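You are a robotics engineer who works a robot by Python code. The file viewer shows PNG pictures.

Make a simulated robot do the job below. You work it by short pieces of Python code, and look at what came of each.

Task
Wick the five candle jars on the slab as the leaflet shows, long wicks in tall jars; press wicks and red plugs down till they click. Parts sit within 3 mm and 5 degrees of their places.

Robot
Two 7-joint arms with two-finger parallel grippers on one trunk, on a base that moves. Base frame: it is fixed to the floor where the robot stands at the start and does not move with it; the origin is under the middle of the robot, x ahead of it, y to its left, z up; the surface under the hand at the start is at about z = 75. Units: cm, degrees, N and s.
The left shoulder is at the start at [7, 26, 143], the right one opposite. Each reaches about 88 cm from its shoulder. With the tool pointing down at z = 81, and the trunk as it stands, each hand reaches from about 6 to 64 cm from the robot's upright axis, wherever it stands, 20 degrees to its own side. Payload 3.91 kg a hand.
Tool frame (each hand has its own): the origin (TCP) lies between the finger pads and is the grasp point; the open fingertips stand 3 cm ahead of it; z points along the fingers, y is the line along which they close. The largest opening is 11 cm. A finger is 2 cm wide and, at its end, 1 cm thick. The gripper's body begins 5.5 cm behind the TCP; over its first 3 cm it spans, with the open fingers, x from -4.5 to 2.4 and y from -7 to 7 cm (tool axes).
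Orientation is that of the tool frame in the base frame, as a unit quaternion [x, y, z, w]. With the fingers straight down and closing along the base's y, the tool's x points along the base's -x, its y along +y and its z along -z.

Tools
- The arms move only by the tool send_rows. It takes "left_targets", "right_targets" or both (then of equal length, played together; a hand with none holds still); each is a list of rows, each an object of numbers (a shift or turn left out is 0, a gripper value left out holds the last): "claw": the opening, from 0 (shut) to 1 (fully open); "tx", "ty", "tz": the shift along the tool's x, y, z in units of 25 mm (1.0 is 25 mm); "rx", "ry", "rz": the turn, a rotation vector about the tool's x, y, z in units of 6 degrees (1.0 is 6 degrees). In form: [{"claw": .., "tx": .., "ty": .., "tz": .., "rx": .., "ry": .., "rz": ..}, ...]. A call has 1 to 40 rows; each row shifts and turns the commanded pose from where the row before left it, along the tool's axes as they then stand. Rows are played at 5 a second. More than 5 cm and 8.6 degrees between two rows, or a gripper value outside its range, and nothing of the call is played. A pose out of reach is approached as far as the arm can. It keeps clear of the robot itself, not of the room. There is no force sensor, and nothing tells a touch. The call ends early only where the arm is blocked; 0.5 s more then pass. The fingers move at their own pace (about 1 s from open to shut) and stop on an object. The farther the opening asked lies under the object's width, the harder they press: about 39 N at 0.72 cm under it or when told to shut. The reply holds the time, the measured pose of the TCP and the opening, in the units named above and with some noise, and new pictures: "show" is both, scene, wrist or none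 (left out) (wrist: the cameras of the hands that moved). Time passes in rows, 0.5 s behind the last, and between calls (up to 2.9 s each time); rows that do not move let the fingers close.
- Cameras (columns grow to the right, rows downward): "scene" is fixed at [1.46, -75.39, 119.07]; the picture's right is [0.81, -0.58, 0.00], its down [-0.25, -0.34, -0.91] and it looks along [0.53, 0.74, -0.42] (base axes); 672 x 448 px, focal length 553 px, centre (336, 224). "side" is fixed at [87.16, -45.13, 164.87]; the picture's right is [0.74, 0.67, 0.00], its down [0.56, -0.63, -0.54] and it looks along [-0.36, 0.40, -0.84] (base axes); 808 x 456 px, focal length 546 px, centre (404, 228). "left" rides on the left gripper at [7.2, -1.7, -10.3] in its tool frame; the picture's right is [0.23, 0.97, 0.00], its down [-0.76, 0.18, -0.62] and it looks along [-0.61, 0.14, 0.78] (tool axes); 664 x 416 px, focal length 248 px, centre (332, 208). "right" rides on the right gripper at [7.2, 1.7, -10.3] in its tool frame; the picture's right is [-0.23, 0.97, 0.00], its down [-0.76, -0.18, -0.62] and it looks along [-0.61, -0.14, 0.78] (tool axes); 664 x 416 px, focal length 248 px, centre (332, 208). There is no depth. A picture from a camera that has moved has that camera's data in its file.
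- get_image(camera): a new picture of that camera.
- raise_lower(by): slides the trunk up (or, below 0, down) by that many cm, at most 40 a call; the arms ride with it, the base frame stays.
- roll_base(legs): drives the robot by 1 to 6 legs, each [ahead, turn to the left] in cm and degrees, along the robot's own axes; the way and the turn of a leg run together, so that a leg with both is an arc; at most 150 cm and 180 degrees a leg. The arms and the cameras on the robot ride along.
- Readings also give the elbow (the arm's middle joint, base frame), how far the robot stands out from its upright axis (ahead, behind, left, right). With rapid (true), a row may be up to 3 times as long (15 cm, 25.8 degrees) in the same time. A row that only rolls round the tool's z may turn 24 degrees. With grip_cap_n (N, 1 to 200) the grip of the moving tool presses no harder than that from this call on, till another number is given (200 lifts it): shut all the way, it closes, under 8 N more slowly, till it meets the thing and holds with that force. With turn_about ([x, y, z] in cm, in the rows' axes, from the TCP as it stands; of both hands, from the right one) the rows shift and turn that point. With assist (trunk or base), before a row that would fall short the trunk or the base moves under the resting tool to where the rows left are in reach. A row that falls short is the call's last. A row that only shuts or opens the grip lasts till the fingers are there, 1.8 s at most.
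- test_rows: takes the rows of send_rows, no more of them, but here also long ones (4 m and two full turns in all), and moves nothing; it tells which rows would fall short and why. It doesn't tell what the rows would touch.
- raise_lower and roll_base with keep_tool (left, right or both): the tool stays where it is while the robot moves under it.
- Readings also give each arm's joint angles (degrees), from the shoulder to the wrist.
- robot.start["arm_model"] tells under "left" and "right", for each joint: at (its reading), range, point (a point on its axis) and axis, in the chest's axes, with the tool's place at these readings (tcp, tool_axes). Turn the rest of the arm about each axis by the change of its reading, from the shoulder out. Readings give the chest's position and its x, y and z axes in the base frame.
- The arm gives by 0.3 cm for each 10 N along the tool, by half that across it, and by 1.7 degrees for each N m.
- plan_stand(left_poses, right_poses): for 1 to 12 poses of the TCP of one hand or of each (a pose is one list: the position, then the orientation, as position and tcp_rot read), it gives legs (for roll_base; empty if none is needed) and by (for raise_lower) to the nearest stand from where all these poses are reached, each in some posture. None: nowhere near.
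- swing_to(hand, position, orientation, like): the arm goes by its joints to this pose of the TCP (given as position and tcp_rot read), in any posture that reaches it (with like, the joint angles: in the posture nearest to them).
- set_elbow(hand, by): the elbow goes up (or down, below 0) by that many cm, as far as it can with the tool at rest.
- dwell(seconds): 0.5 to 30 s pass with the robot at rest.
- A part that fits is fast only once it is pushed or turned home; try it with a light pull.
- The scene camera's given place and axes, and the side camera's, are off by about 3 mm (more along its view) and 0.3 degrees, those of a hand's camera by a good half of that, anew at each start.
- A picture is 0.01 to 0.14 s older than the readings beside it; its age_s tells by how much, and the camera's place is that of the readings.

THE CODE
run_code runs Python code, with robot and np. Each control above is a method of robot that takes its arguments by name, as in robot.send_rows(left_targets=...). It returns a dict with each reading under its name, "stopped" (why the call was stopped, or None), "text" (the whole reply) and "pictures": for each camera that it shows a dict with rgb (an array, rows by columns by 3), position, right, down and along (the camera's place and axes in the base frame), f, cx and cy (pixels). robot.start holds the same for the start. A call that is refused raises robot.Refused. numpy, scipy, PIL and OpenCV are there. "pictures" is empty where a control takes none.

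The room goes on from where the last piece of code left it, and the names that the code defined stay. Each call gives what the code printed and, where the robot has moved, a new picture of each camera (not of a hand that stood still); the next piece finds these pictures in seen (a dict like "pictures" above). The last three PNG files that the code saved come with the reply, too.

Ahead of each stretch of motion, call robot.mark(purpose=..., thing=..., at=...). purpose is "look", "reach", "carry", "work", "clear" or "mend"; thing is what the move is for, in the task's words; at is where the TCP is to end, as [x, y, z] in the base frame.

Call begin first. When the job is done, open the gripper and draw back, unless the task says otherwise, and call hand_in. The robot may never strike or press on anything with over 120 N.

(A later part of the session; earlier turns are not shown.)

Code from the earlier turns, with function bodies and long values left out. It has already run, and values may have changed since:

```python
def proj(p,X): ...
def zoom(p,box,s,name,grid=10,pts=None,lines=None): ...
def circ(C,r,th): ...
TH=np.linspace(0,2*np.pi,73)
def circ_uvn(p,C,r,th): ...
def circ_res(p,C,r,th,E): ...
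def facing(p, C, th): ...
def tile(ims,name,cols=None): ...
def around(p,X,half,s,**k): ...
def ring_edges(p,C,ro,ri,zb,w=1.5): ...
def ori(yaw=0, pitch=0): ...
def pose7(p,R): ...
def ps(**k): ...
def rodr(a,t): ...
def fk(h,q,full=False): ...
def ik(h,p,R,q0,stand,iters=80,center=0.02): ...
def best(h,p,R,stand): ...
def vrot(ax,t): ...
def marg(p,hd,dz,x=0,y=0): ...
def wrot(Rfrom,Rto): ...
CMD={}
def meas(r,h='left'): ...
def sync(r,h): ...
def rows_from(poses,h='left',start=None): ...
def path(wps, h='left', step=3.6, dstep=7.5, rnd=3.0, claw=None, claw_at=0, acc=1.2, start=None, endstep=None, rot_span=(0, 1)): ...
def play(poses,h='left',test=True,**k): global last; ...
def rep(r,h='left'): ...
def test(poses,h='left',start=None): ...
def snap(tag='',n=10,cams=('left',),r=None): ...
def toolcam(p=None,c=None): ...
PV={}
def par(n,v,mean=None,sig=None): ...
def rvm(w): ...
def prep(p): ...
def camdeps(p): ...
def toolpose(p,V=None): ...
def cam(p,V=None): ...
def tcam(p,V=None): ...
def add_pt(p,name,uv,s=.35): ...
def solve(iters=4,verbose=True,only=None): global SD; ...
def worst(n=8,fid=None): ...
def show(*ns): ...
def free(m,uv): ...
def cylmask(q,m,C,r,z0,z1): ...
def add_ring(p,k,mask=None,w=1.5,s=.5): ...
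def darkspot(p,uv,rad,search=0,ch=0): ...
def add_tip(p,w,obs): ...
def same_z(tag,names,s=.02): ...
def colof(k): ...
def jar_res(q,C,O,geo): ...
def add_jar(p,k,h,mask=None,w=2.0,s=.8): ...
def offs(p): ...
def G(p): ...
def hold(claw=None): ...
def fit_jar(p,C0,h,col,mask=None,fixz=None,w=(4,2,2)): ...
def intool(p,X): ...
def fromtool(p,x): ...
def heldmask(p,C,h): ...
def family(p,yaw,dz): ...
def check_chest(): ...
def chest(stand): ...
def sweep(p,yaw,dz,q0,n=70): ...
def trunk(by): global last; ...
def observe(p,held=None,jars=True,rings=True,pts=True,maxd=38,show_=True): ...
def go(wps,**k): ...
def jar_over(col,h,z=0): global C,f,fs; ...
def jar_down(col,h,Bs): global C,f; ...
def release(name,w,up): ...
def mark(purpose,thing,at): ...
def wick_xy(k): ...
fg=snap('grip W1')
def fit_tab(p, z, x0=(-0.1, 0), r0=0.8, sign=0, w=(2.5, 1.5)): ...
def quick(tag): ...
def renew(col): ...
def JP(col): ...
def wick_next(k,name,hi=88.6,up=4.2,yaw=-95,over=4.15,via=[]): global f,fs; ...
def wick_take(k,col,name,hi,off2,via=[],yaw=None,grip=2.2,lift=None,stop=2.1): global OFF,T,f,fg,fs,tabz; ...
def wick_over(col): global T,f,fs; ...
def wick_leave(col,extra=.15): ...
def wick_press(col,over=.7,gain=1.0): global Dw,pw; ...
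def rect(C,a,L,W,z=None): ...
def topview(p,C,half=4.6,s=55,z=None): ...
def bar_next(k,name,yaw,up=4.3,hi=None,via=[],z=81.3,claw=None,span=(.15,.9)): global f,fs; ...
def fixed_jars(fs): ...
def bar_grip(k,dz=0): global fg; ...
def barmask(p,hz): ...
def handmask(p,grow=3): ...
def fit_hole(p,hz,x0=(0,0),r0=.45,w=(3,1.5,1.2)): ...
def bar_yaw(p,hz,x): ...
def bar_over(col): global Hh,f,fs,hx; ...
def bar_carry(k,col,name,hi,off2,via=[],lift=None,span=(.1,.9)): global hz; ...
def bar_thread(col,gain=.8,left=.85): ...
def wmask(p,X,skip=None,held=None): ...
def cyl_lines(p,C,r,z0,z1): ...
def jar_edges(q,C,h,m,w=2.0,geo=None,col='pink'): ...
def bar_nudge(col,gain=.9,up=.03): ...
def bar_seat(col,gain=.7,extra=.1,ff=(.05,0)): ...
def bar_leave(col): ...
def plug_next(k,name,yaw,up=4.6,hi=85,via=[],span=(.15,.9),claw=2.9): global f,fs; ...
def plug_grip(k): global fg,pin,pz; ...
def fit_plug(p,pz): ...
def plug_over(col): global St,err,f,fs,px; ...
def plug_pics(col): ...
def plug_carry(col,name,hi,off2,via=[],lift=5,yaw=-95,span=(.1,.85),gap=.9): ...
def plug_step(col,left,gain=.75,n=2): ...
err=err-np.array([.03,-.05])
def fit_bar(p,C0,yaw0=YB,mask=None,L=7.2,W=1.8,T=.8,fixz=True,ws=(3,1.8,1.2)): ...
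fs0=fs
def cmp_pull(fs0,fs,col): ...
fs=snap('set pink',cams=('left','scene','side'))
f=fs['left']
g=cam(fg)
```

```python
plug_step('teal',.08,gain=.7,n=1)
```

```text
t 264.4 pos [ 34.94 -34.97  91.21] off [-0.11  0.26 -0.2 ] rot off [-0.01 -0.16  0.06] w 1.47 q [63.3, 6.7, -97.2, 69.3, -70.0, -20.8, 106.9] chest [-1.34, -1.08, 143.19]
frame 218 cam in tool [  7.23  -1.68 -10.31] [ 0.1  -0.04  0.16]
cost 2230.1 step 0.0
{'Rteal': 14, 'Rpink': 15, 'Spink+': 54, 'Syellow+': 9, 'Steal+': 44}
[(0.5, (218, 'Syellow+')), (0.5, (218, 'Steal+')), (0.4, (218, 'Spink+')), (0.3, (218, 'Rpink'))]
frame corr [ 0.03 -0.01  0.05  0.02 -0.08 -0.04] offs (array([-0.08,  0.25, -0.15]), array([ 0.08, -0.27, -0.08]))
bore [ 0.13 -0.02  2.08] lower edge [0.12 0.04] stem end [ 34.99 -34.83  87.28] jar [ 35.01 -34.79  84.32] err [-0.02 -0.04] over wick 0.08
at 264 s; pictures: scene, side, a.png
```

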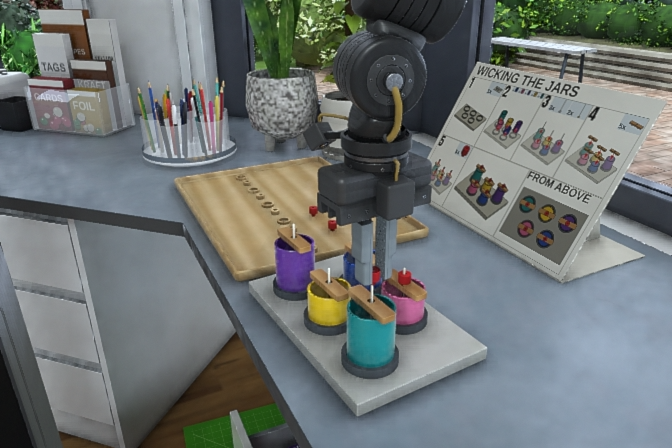

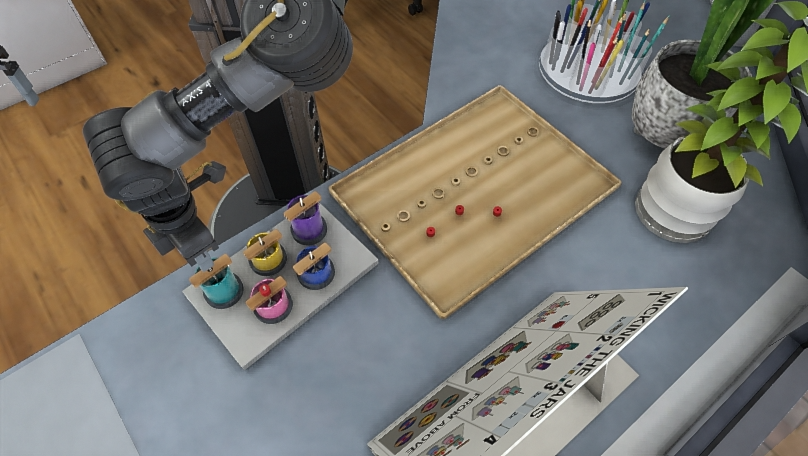

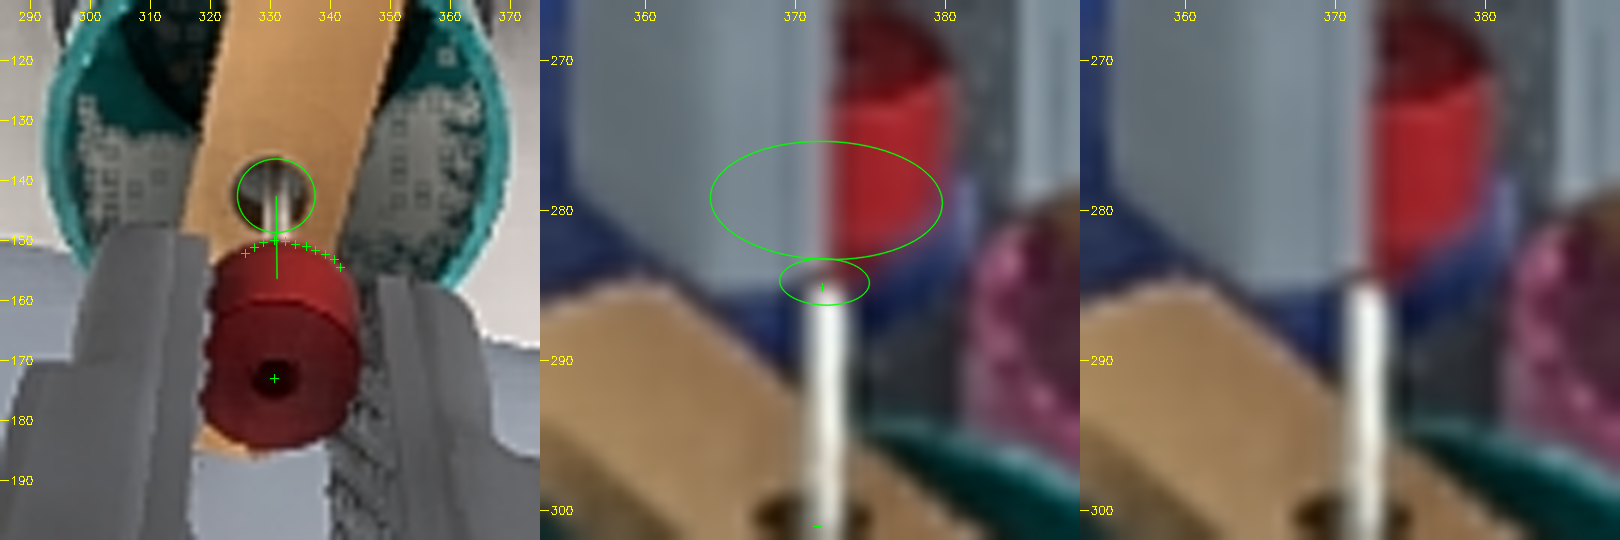

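```python
mark('work','red plug on the teal jar',[34.95,-34.95,88.4])
plug_step('teal',-.6,gain=.5,n=3)
```

```text
t 265.3 pos [ 35.12 -35.05  90.57] off [ 0.06  0.15 -0.16] rot off [-0.01 -0.16 -0.11] w 1.47 q [62.8, 6.3, -97.6, 67.8, -69.0, -20.8, 105.8] chest [-1.33, -1.07, 143.19]
frame 221 cam in tool [  7.18  -1.93 -10.35] [-0.06  0.01  0.02]
cost 2249.8 step 0.0
{'Rteal': 13, 'Rpink': 15, 'Spink+': 53, 'Syellow+': 8, 'Steal+': 41}
[(0.5, (221, 'Steal+')), (0.4, (221, 'Spink+')), (0.2, (221, 'Syellow+')), (0.2, (221, 'Rteal'))]
frame corr [-0.03  0.03 -0.02  0.03 -0.04 -0.03] offs (array([-0.09,  0.17, -0.15]), array([ 0.01, -0.21, -0.16]))
bore [ 0.13 -0.02  2.08] lower edge [0.13 0.01] stem end [ 34.98 -34.89  86.59] jar [ 35.01 -34.79  84.32] err [-0.03 -0.1 ] over wick -0.61
at 265 s; pictures: scene, left, side, a.png
```

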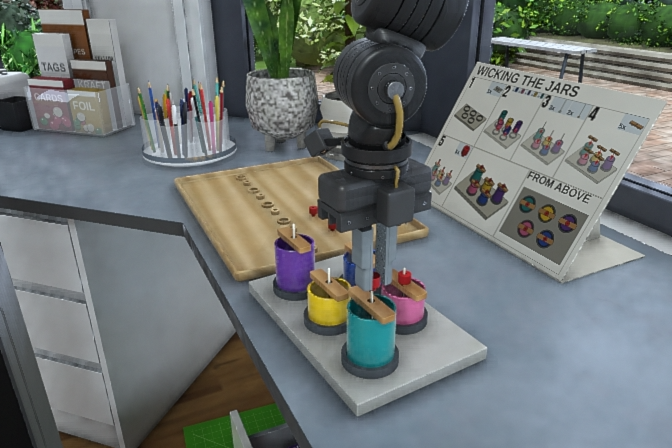

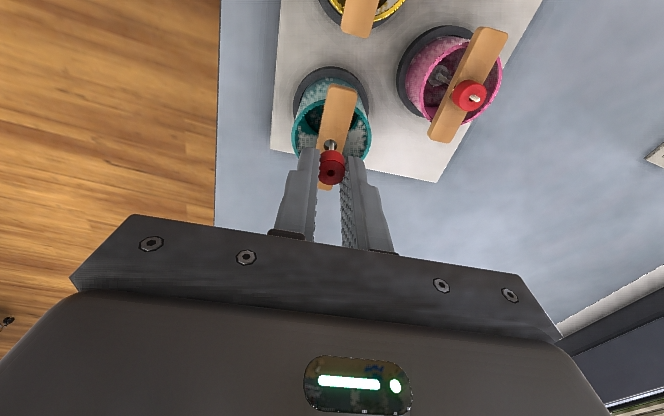

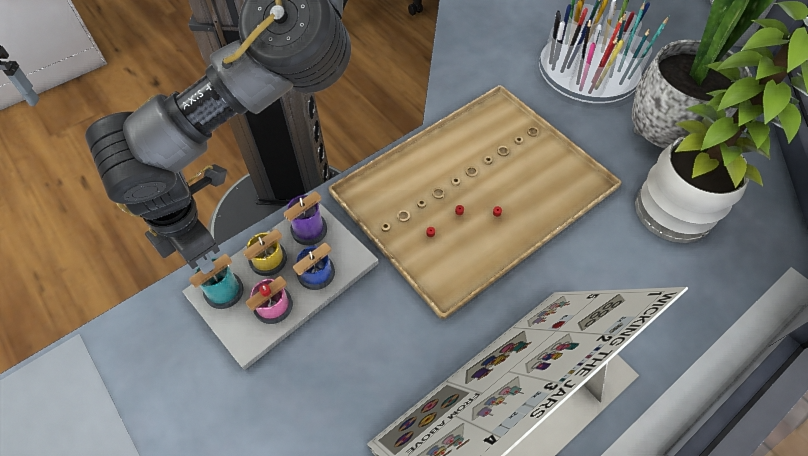

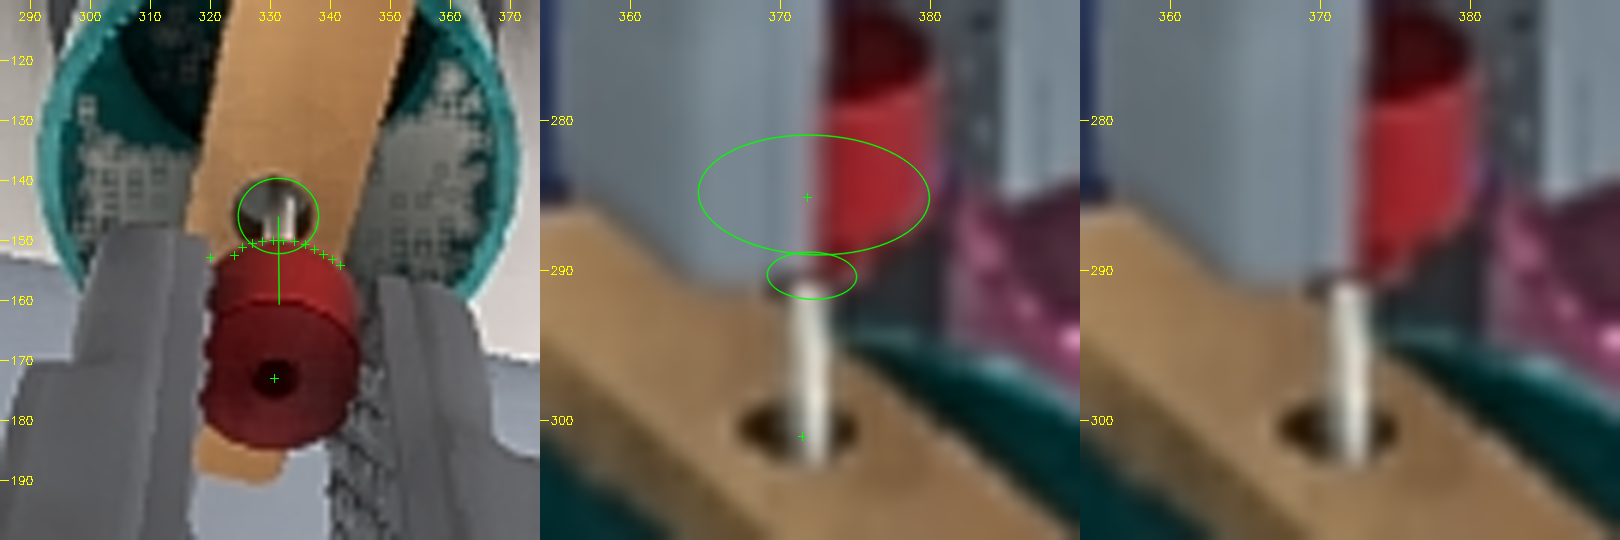

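```python
def plug_see(col,tag='plug on '):
    global fs,f,St,err
    fs=snap(tag+col,cams=('left','scene','side'));f=fs['left'];prep(f)
    q=tcam(f);m=np.zeros(f['rgb'].shape[:2],np.uint8);f['extra']=cylmask(q,m,[0,0],1.05,pz,pz+1.3)
    observe(f,show_=False)
    _,lo=fit_plug(f,pz);St=fromtool(f,[PX[0],PX[1],pz+1.9]);S=JP(col);err=St[:2]-S[:2]-HO[col]
    fb=fit_bar(f,S+[0,0,.8],fixz=True)
    print('offs',offs(f)[0],'lower edge',lo,'PX',PX,'stem end',St,'jar',S,'err to hole',err,'over bar',round(St[2]-S[2]-.8,2),'bar',fb)
    plug_pics(col)
def plug_aim(col,over,gain=.8,n=2):
    S=JP(col);p0=CMD['left'][0];Rr=CMD['left'][1];D=St[2]-(S[2]+.8+over);d=np.array([*(-err*gain),0])
    r=play([(p0+d*min(1,(i+1)/max(1,n-1))-[0,0,D*(i+1)/n],Rr,None) for i in range(n)])
    plug_see(col)
HO={'teal':np.array([-.08,.02]),'yellow':np.array([.04,.08]),'blue':np.array([-.05,.04]),'purple':np.array([-.04,0.])}
PX=np.array([.13,-.01])
err=St[:2]-JP('teal')[:2]-HO['teal'];print(err)
plug_aim('teal',.12,gain=.8,n=3)
```

```text
[ 0.05 -0.12]
t 266.3 pos [ 35.02 -34.98  89.17] off [-0.    0.12 -0.21] rot off [-0.01 -0.16 -0.11] w 1.47 q [61.6, 5.8, -98.3, 65.3, -67.1, -20.7, 103.8] chest [-1.33, -1.07, 143.19]
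frame 224 cam in tool [  7.18  -1.72 -10.29] [0.01 0.13 0.  ]
offs [ 0.04  0.12 -0.2 ] lower edge [0.12 0.02] PX [ 0.13 -0.01] stem end [ 35.08 -34.85  85.2 ] jar [ 35.01 -34.79  84.32] err to hole [ 0.15 -0.08] over bar 0.08 bar (array([ 34.95, -34.76, -95.31,  85.12]), 33, 0.18)
at 266 s; pictures: scene, left, side, a.png
```

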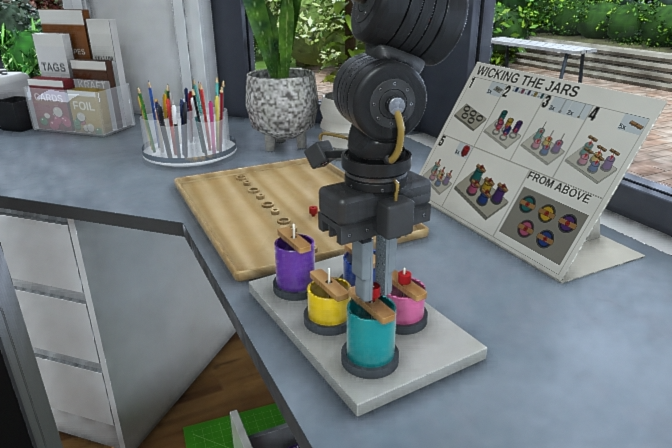

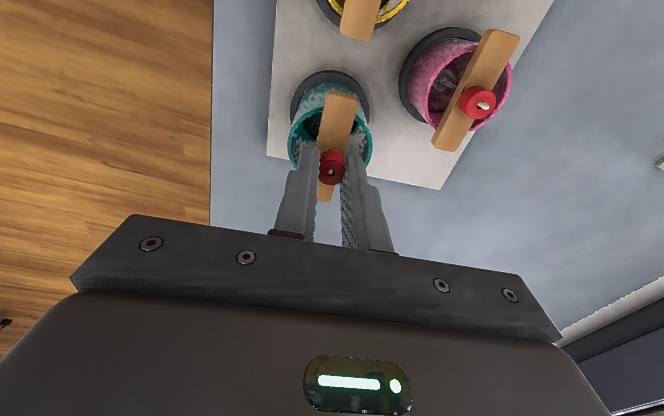

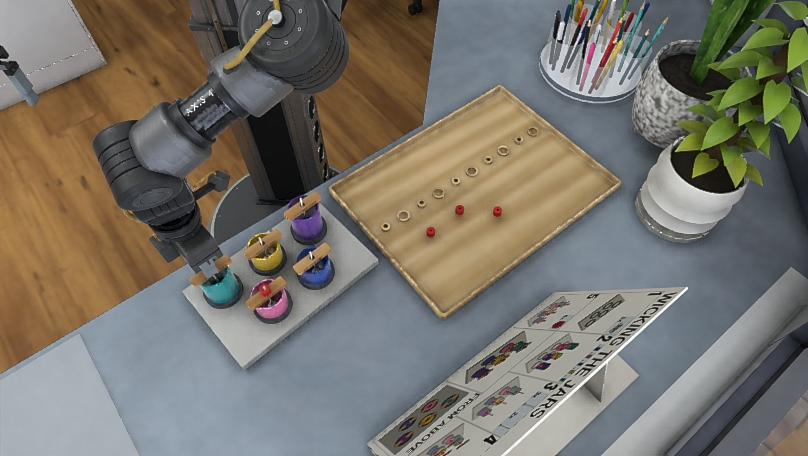

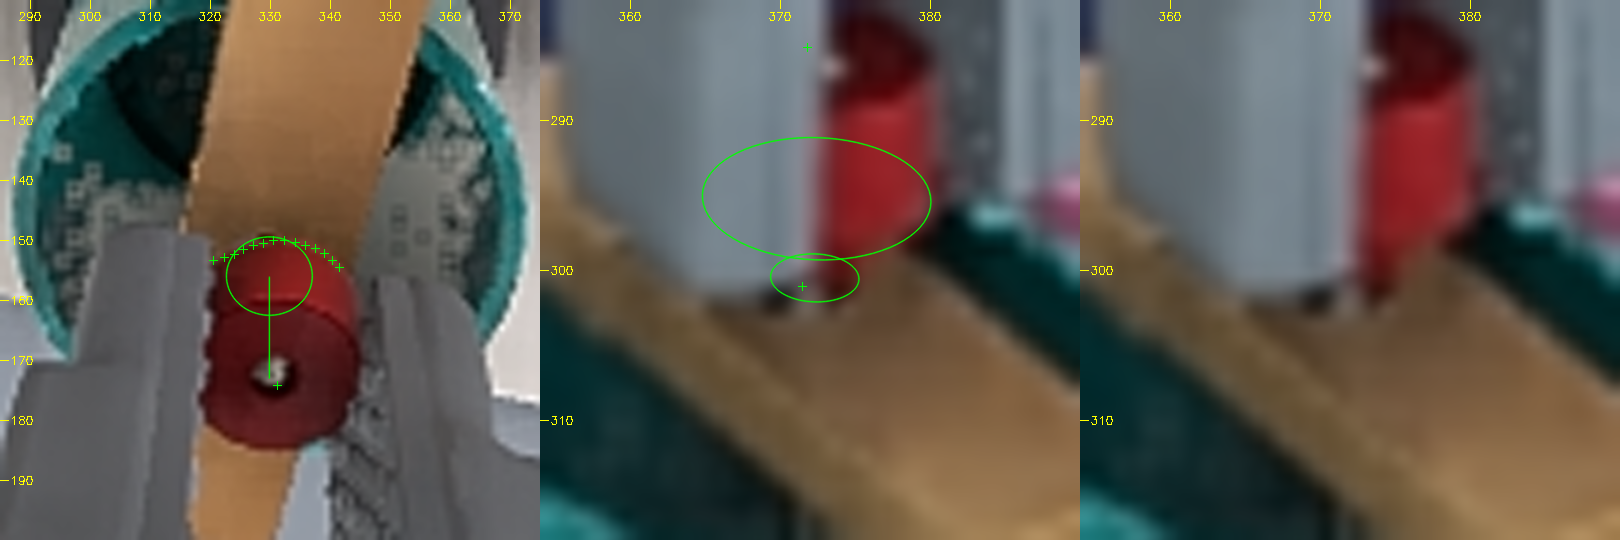

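```python
p0,Rr=CMD['left'];d=np.array([-.115,.08,0])
r=play([(p0+d+[0,0,-.03],Rr,None),(p0+d+[0,0,-.12],Rr,None),(p0+d+[0,0,-.42],Rr,None)])
plug_see('teal')
```

```text
t 267.4 pos [ 34.96 -34.83  88.82] off [ 0.05  0.19 -0.14] rot off [-0.01 -0.16 -0.11] w 1.47 q [61.2, 5.7, -98.4, 65.3, -66.8, -21.0, 103.7] chest [-1.34, -1.06, 143.18]
frame 227 cam in tool [  7.27  -1.78 -10.27] [-0.01  0.14 -0.01]
offs [ 0.02  0.21 -0.11] lower edge [0.13 0.  ] PX [ 0.13 -0.01] stem end [ 34.94 -34.68  84.86] jar [ 35.01 -34.79  84.32] err to hole [0.01 0.09] over bar -0.26 bar (array([ 34.93, -34.7 , -95.31,  85.12]), 34, 0.1)
at 267 s; pictures: scene, left, side, a.png
```

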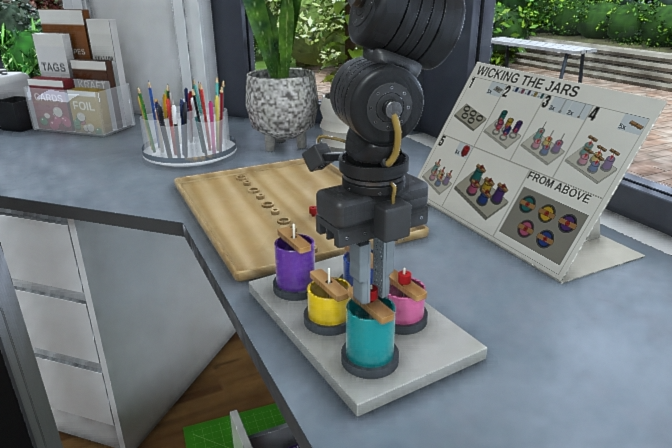

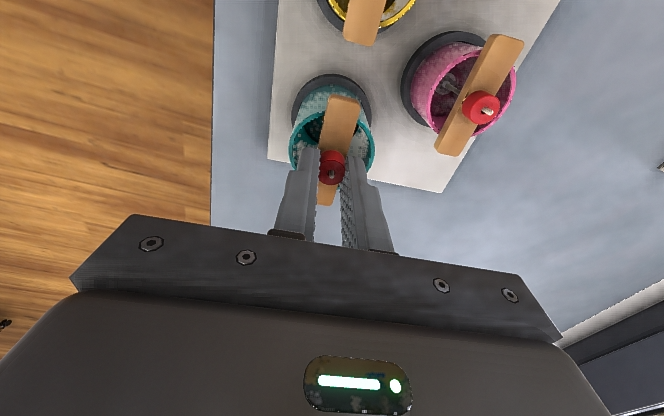

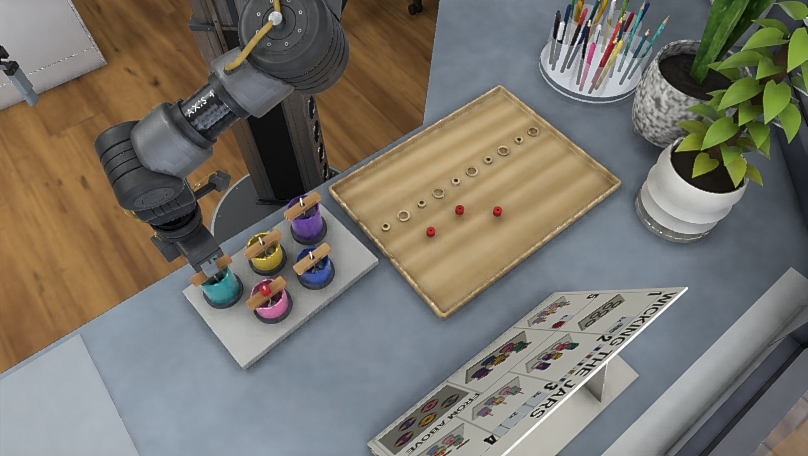

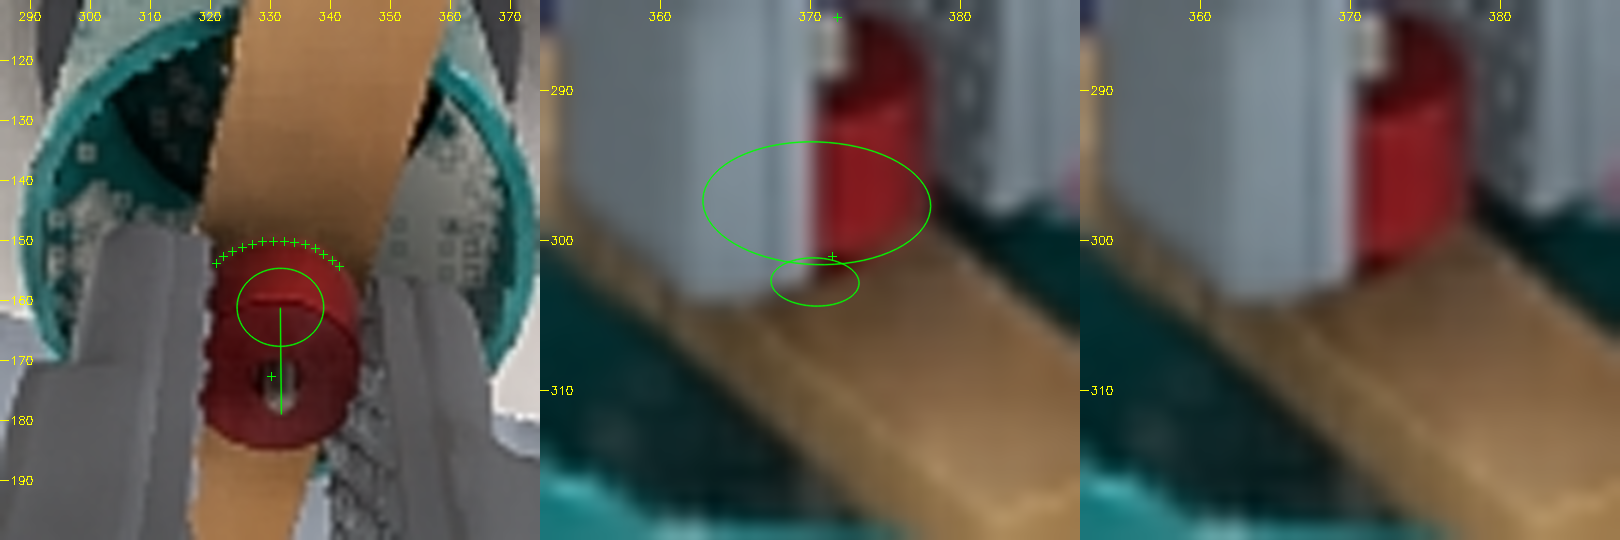

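```python
def plug_press(col,d=(0,0),over=.72):
    S=JP(col);p0,Rr=CMD['left'];D=St[2]-(S[2]+.1);d=np.array([d[0],d[1],0]);oz=offs(f)[0][2]
    over=over-(oz+.15)
    r=play([(p0+d-[0,0,D*.6],Rr,None),(p0+d-[0,0,D+.08],Rr,None),(p0+d-[0,0,D+over*.55],Rr,None),(p0+d-[0,0,D+over],Rr,None),(p0+d-[0,0,D+over],Rr,None)])
    plug_see(col)
plug_press('teal',(.03,-.05),over=.75)
```

```text
t 268.6 pos [ 34.71 -34.87  88.37] off [-0.23  0.2   0.57] rot off [-0.09 -0.24 -0.11] w 1.47 q [60.8, 5.0, -98.6, 63.2, -66.0, -20.6, 102.4] chest [-1.63, -0.81, 143.21]
frame 230 cam in tool [  7.12  -1.63 -10.39] [0.13 0.01 0.04]
offs [-0.07  0.16  0.61] lower edge [0.11 0.01] PX [ 0.13 -0.01] stem end [ 34.88 -34.78  84.43] jar [ 35.01 -34.79  84.32] err to hole [-0.04 -0.01] over bar -0.69 bar (array([ 34.89, -34.75, -95.33,  85.12]), 33, 0.16)
at 269 s; pictures: scene, left, side, a.png
```

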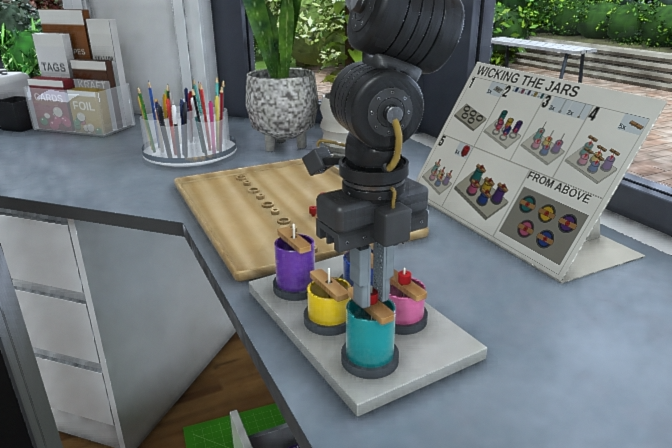

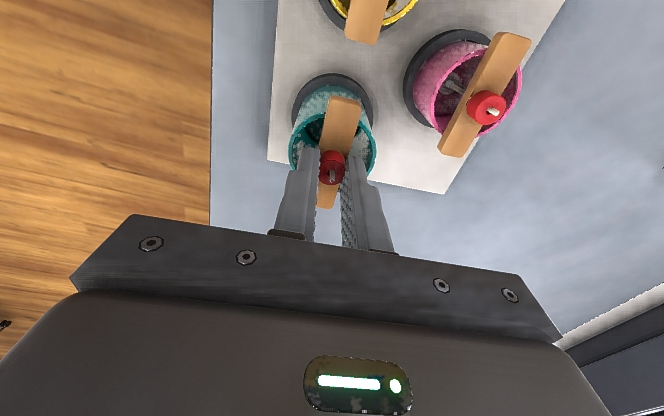

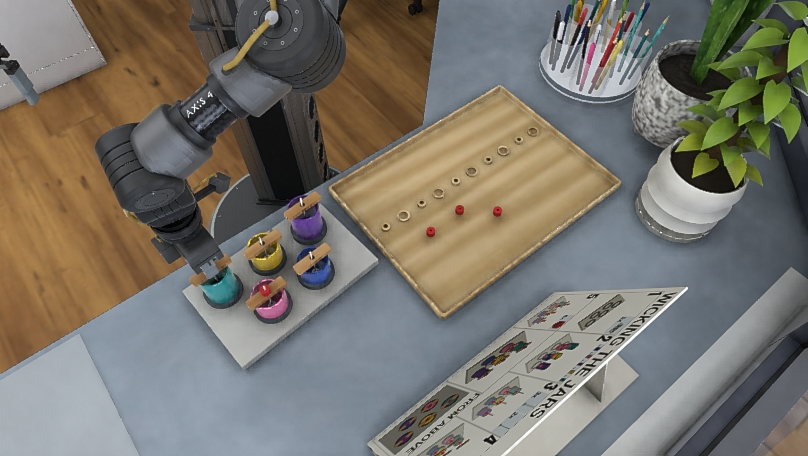

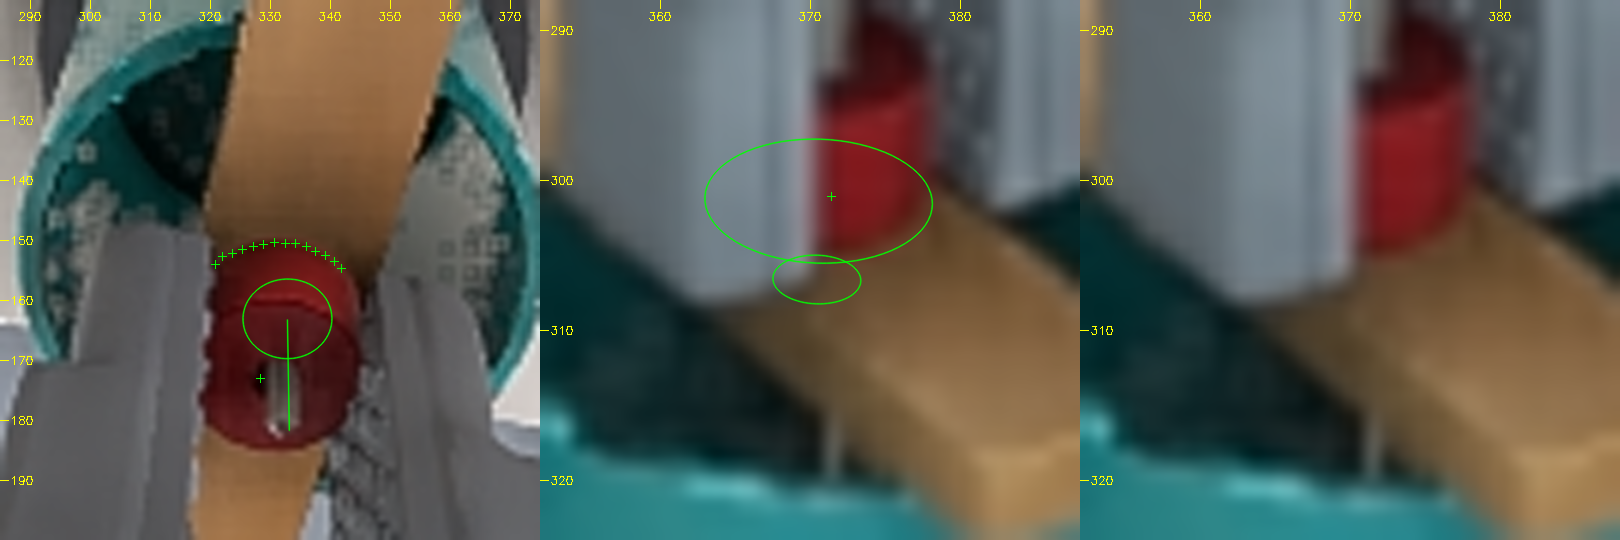

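```python
def plug_pull(col,d=(0,0),up=.36):
    global fs0,fs,f
    fs0=fs;p0,Rr=CMD['left'];oz=offs(f)[0][2];U=oz+.15+up;d=np.array([d[0],d[1],0])
    r=play([(p0+[0,0,U*.45],Rr,None),(p0+[0,0,U*.77],Rr,None),(p0+d+[0,0,U],Rr,None)])
    plug_see(col,'pull ')
    print('bar, free height: before',fit_bar(fs0['left'],JP(col)+[0,0,.8],fixz=False),'after',fit_bar(f,JP(col)+[0,0,.8+up*.5],fixz=False))
    cmp_pull(fs0,fs,col)
plug_pull('teal',(.03,0))
```

```text
t 269.7 pos [ 34.92 -34.86  88.82] off [-0.05  0.21 -0.1 ] rot off [-0.08 -0.08 -0.11] w 1.47 q [61.0, 5.8, -98.1, 65.1, -66.8, -21.2, 103.4] chest [-1.29, -1.11, 143.12]
frame 233 cam in tool [  7.39  -1.81 -10.26] [0.05 0.18 0.12]
offs [-0.05  0.26 -0.16] lower edge [0.11 0.01] PX [ 0.13 -0.01] stem end [ 34.93 -34.68  84.78] jar [ 35.   -34.79  84.32] err to hole [0.01 0.08] over bar -0.34 bar (array([ 34.97, -34.75, -95.  ,  85.12]), 31, 0.31)
bar, free height: before (array([ 34.89, -34.76, -95.27,  85.07]), 33, 0.12) after (array([ 34.94, -34.67, -95.38,  85.39]), 33, 0.09)
at 270 s; pictures: scene, left, side, a.png, b.png
```

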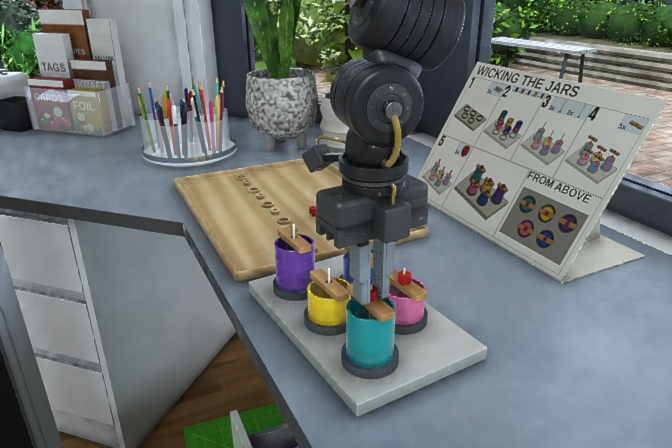

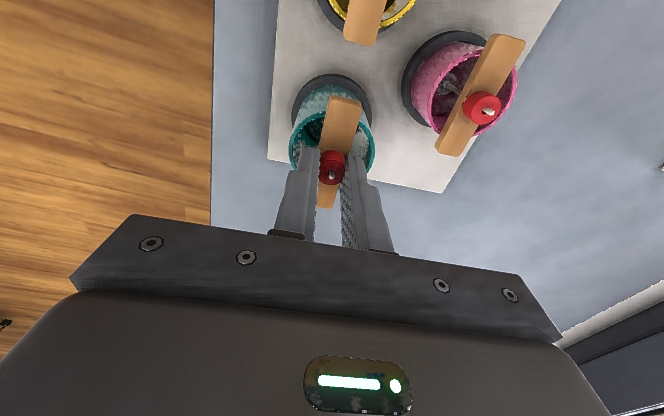

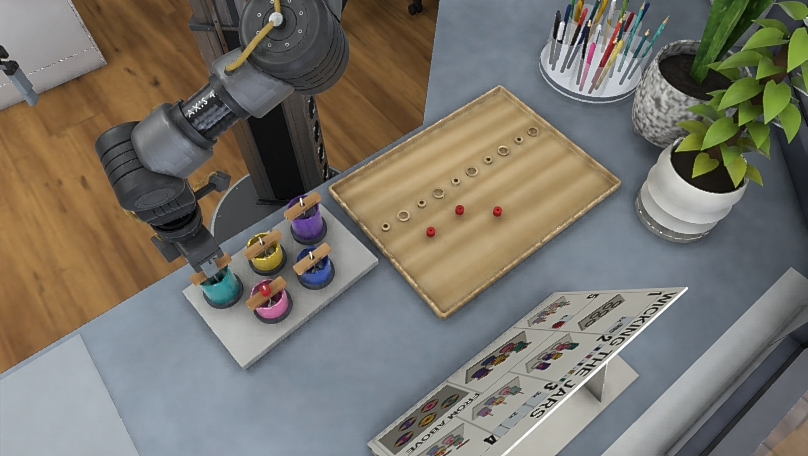

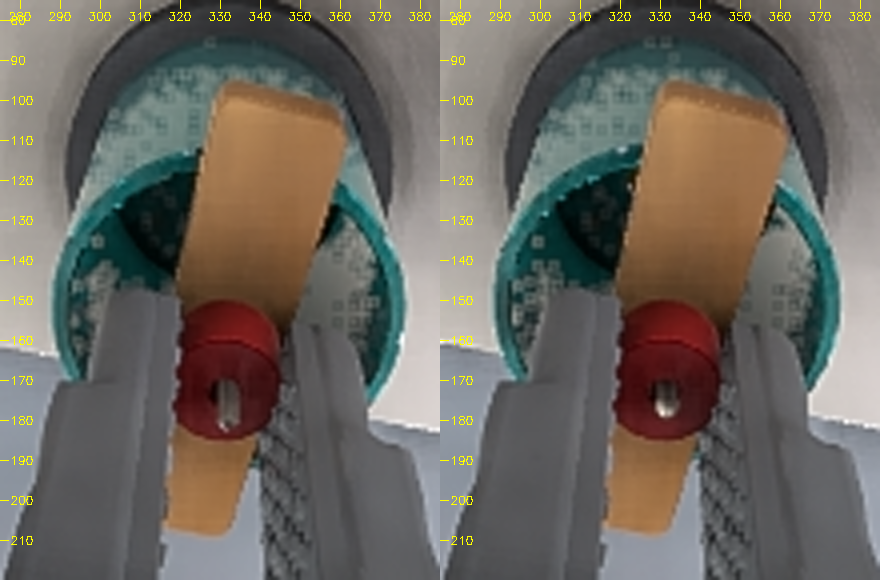

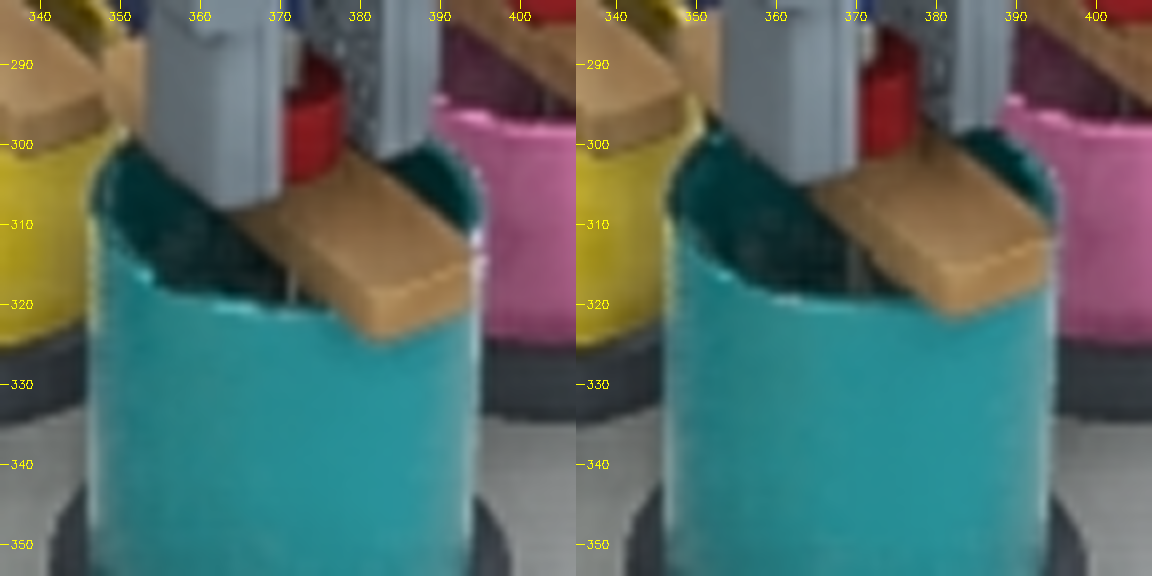

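```python
def plug_set(col,gain=.7):
    S=JP(col);p0,Rr=CMD['left'];d=np.array([*((S[:2]-St[:2])*gain),0]);D=St[2]-(S[2]+.1)+.06
    r=play([(p0+d-[0,0,D*.45],Rr,None),(p0+d-[0,0,D],Rr,None)])
    plug_see(col,'set ')
for k in ['P3','P4','P5']:
    W=PV[k];p0=CMD['left'][0]
    print(k,test(go([p0+[0,0,4.4],G([W[0],W[1],88]),(G([W[0],W[1],W[2]+2.1]),ori(-95))],rnd=2.0)))
plug_set('teal')
```

```text
P3 every row is in reach
P4 every row is in reach
P5 every row is in reach
t 270.4 pos [ 34.95 -34.91  88.46] off [-0.07  0.24 -0.04] rot off [-0.08 -0.08 -0.11] w 1.47 q [60.8, 5.5, -98.3, 64.0, -66.2, -20.9, 102.5] chest [-1.3, -1.11, 143.14]
frame 236 cam in tool [  7.26  -1.69 -10.19] [-0.02  0.05  0.08]
offs [-0.01  0.21 -0.06] lower edge [0.11 0.02] PX [ 0.13 -0.01] stem end [ 35.02 -34.81  84.46] jar [ 35.   -34.78  84.32] err to hole [ 0.09 -0.04] over bar -0.66 bar (array([ 35.02, -34.77, -95.53,  85.12]), 33, 0.1)
at 270 s; pictures: scene, left, side, a.png
```

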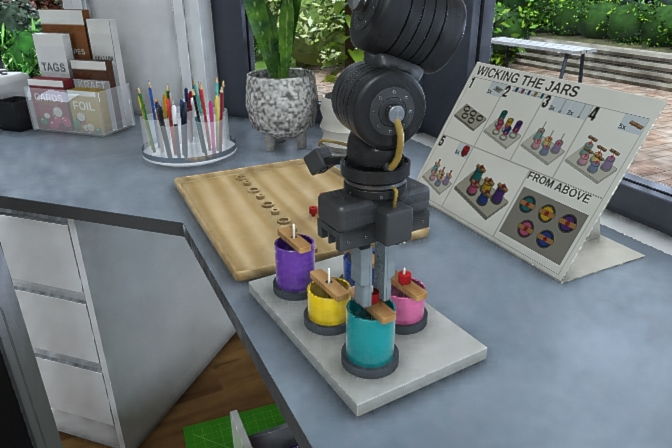

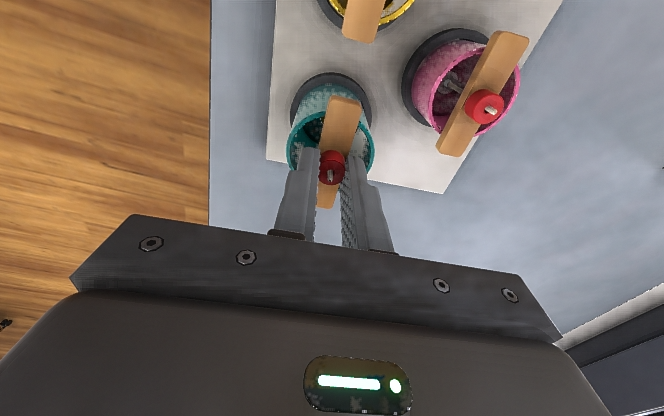

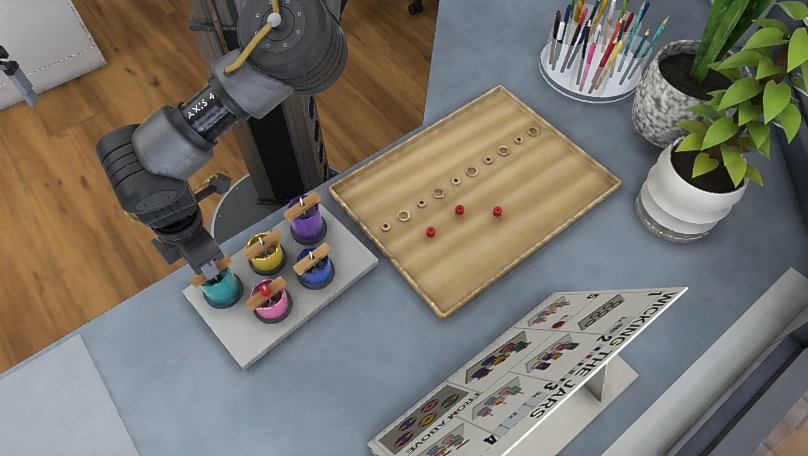

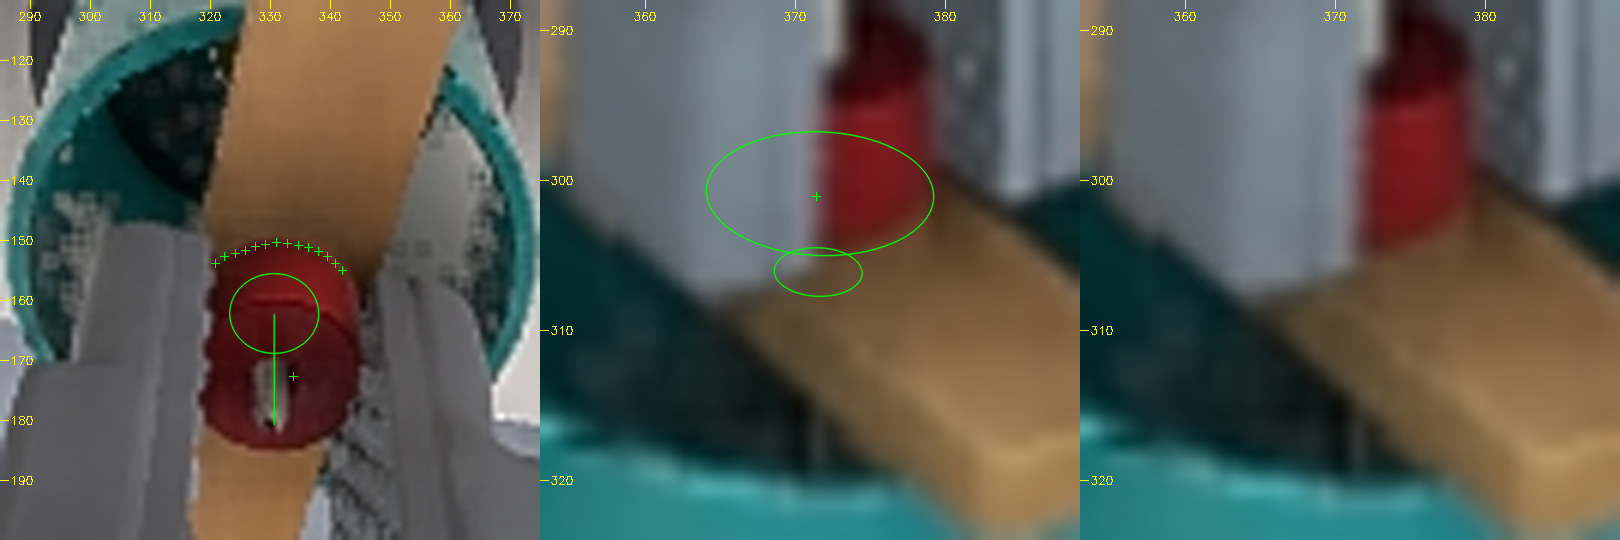

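```python
r=release('red plug on the teal jar',2.35,4.4)
OFF=np.array([-.03,.2,-.08])
plug_next('P3','red plug for the yellow jar',-95,up=4.2,hi=86.5)
print(offs(f))
```

```text
t 271.1 pos [ 34.97 -34.98  88.3 ] off [-0.05  0.17 -0.2 ] rot off [-0.08 -0.08 -0.11] w 2.36 q [60.7, 5.5, -98.4, 64.0, -66.1, -21.0, 102.5] chest [-1.3, -1.13, 143.13]
t 275.4 pos [53.93 -0.58 81.22] off [-0.05  0.03 -0.08] rot off [ 0.08  0.08 -0.11] w 2.88 q [45.5, 54.0, -103.6, 86.0, -36.7, -20.5, 71.2] chest [-1.33, -1.0, 143.21]
frame 239 cam in tool [  7.29  -1.86 -10.24] [-0.08  0.1   0.1 ]
cost 2406.1 step 0.0
{'P3': 1, 'H1': 1, 'H2': 1}
[(0.3, (239, 'H2')), (0.2, (239, 'P3')), (0.1, (239, 'H1'))]
frame corr [ 0.03  0.03 -0.    0.01 -0.01 -0.01] offs (array([-0.09,  0.1 , -0.11]), array([ 0.08, -0.  , -0.15]))
plug in tool [0.1  0.05 4.  ]
(array([-0.09,  0.1 , -0.11]), array([ 0.08, -0.  , -0.15]))
at 275 s; pictures: scene, left, side, a.png
```

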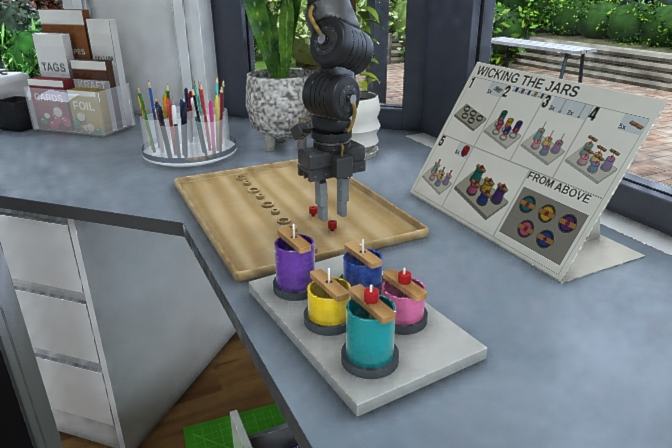

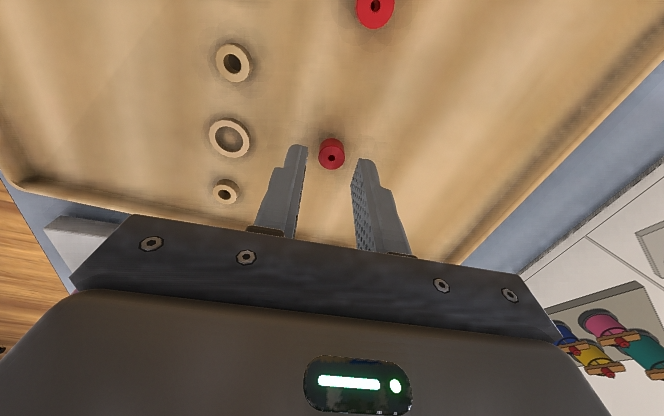

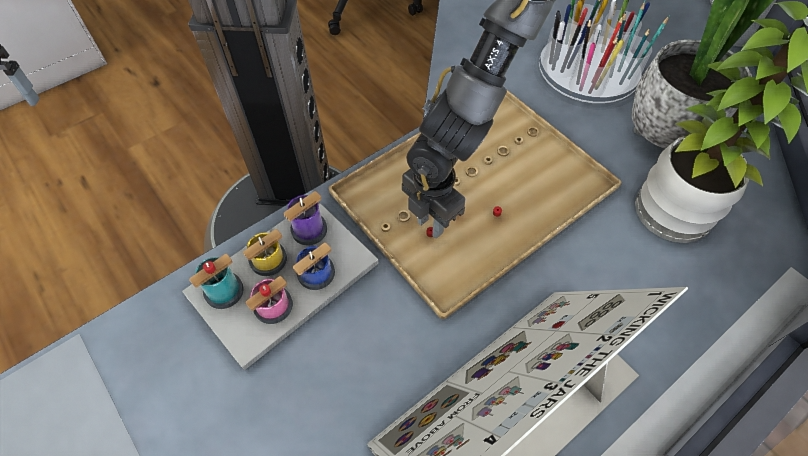

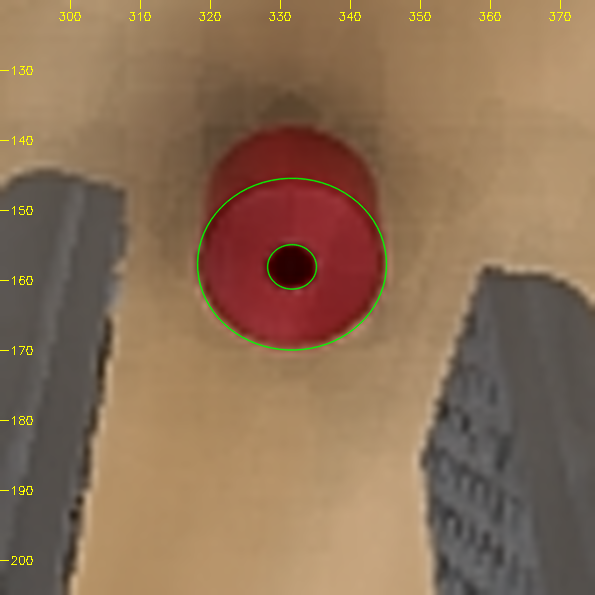

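```python
OFF=np.array([-.07,.1,-.12])
plug_grip('P3')
g=cam(fg);zoom(g,(290,120,375,205),7,'a.png',lines=[proj(g,circ(PV['P3'],r_,TH)) for r_ in(.22,.85)])
```

```text
t 276.2 pos [54.03 -0.34 79.45] off [0.01 0.17 0.02] rot off [ 0.08  0.08 -0.11] w 2.88 q [43.7, 52.2, -103.7, 81.8, -34.6, -19.1, 69.5] chest [-1.31, -1.02, 143.21]
frame 242 cam in tool [  7.31  -1.74 -10.29] [0.04 0.09 0.11]
plug in tool [-0.12 -0.07  2.21]
t 277.0 pos [54.08 -0.48 79.38] off [ 0.06  0.03 -0.05] rot off [ 0.24 -0.09 -0.11] w 1.54 q [43.7, 52.2, -103.7, 82.0, -34.5, -19.3, 69.5] chest [-1.33, -1.02, 143.21]
frame 243 cam in tool [  7.56  -1.9  -10.44] [-0.12  0.    0.17]
plug in tool [-0.15 -0.01  2.24] (array([-0.15, -0.01,  2.24]), array([-0.18, -0.02]))
at 277 s; pictures: scene, left, side, a.png
```

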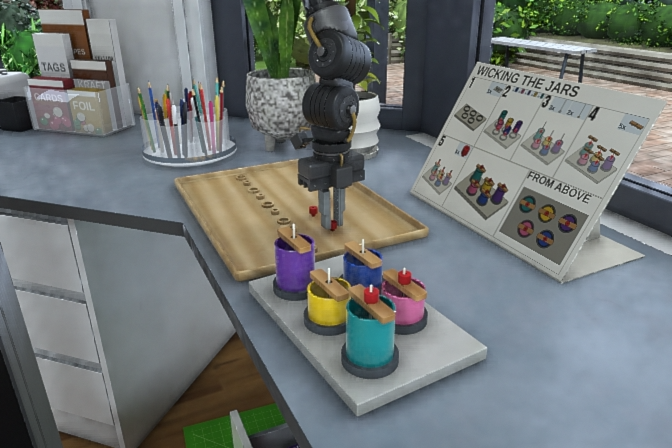

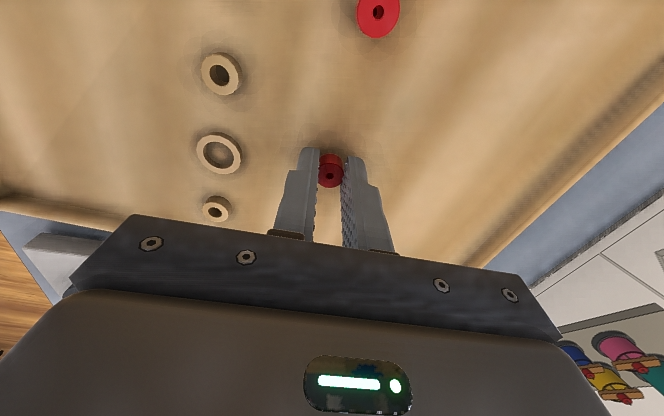

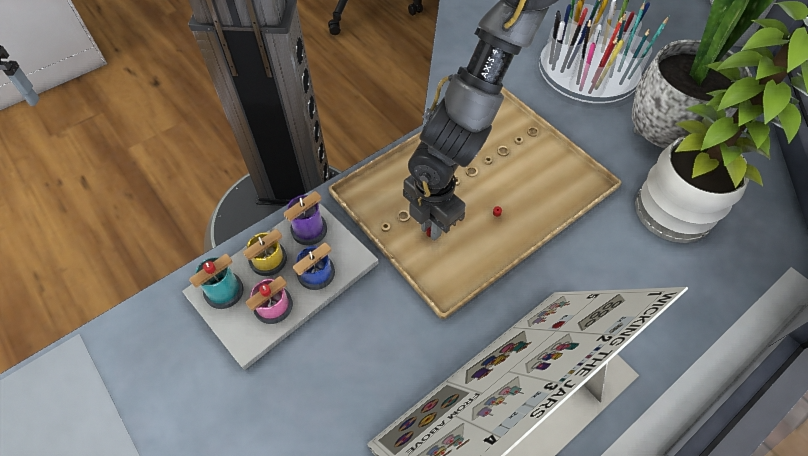

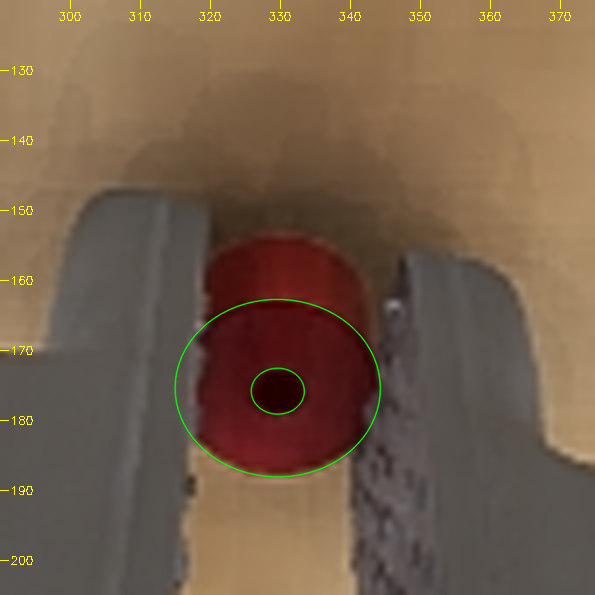

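```python
pz=2.22
plug_carry('yellow','red plug for the yellow jar',91.0,np.array([-.04,.24-.14,-.15]),via=[(48,-8.5,91.0)],lift=5.0,gap=.8)
```

```text
t 280.5 pos [ 35.79 -25.1   89.64] off [-0.13  0.24 -0.17] rot off [ 0.24 -0.09 -0.11] w 1.54 q [58.4, 19.7, -98.1, 89.9, -69.6, -29.2, 113.4] chest [-1.46, -1.06, 143.03]
frame 244 cam in tool [  7.41  -1.68 -10.29] [-0.16  0.01  0.04]
cost 2441.0 step 0.0
{'Ryellow': 13, 'Rpurple': 2, 'Rpink': 12, 'Rblue': 15, 'Spink+': 27, 'Syellow+': 46, 'Steal+': 8, 'Spurple+': 13, 'Sblue+': 50}
[(0.7, (244, 'Steal+')), (0.6, (244, 'Spink+')), (0.5, (244, 'Sblue+')), (0.5, (244, 'Syellow+'))]
frame corr [-0.02  0.01 -0.06 -0.    0.03 -0.02] offs (array([-0.13,  0.34, -0.23]), array([ 0.18, -0.09, -0.16]))
bore [-0.13 -0.01  2.22] lower edge [-0.19  0.01] stem end [ 35.77 -25.12  85.46] jar [ 35.88 -25.24  81.86] err [-0.11  0.12] over wick 0.72
at 281 s; pictures: scene, left, side, a.png
```

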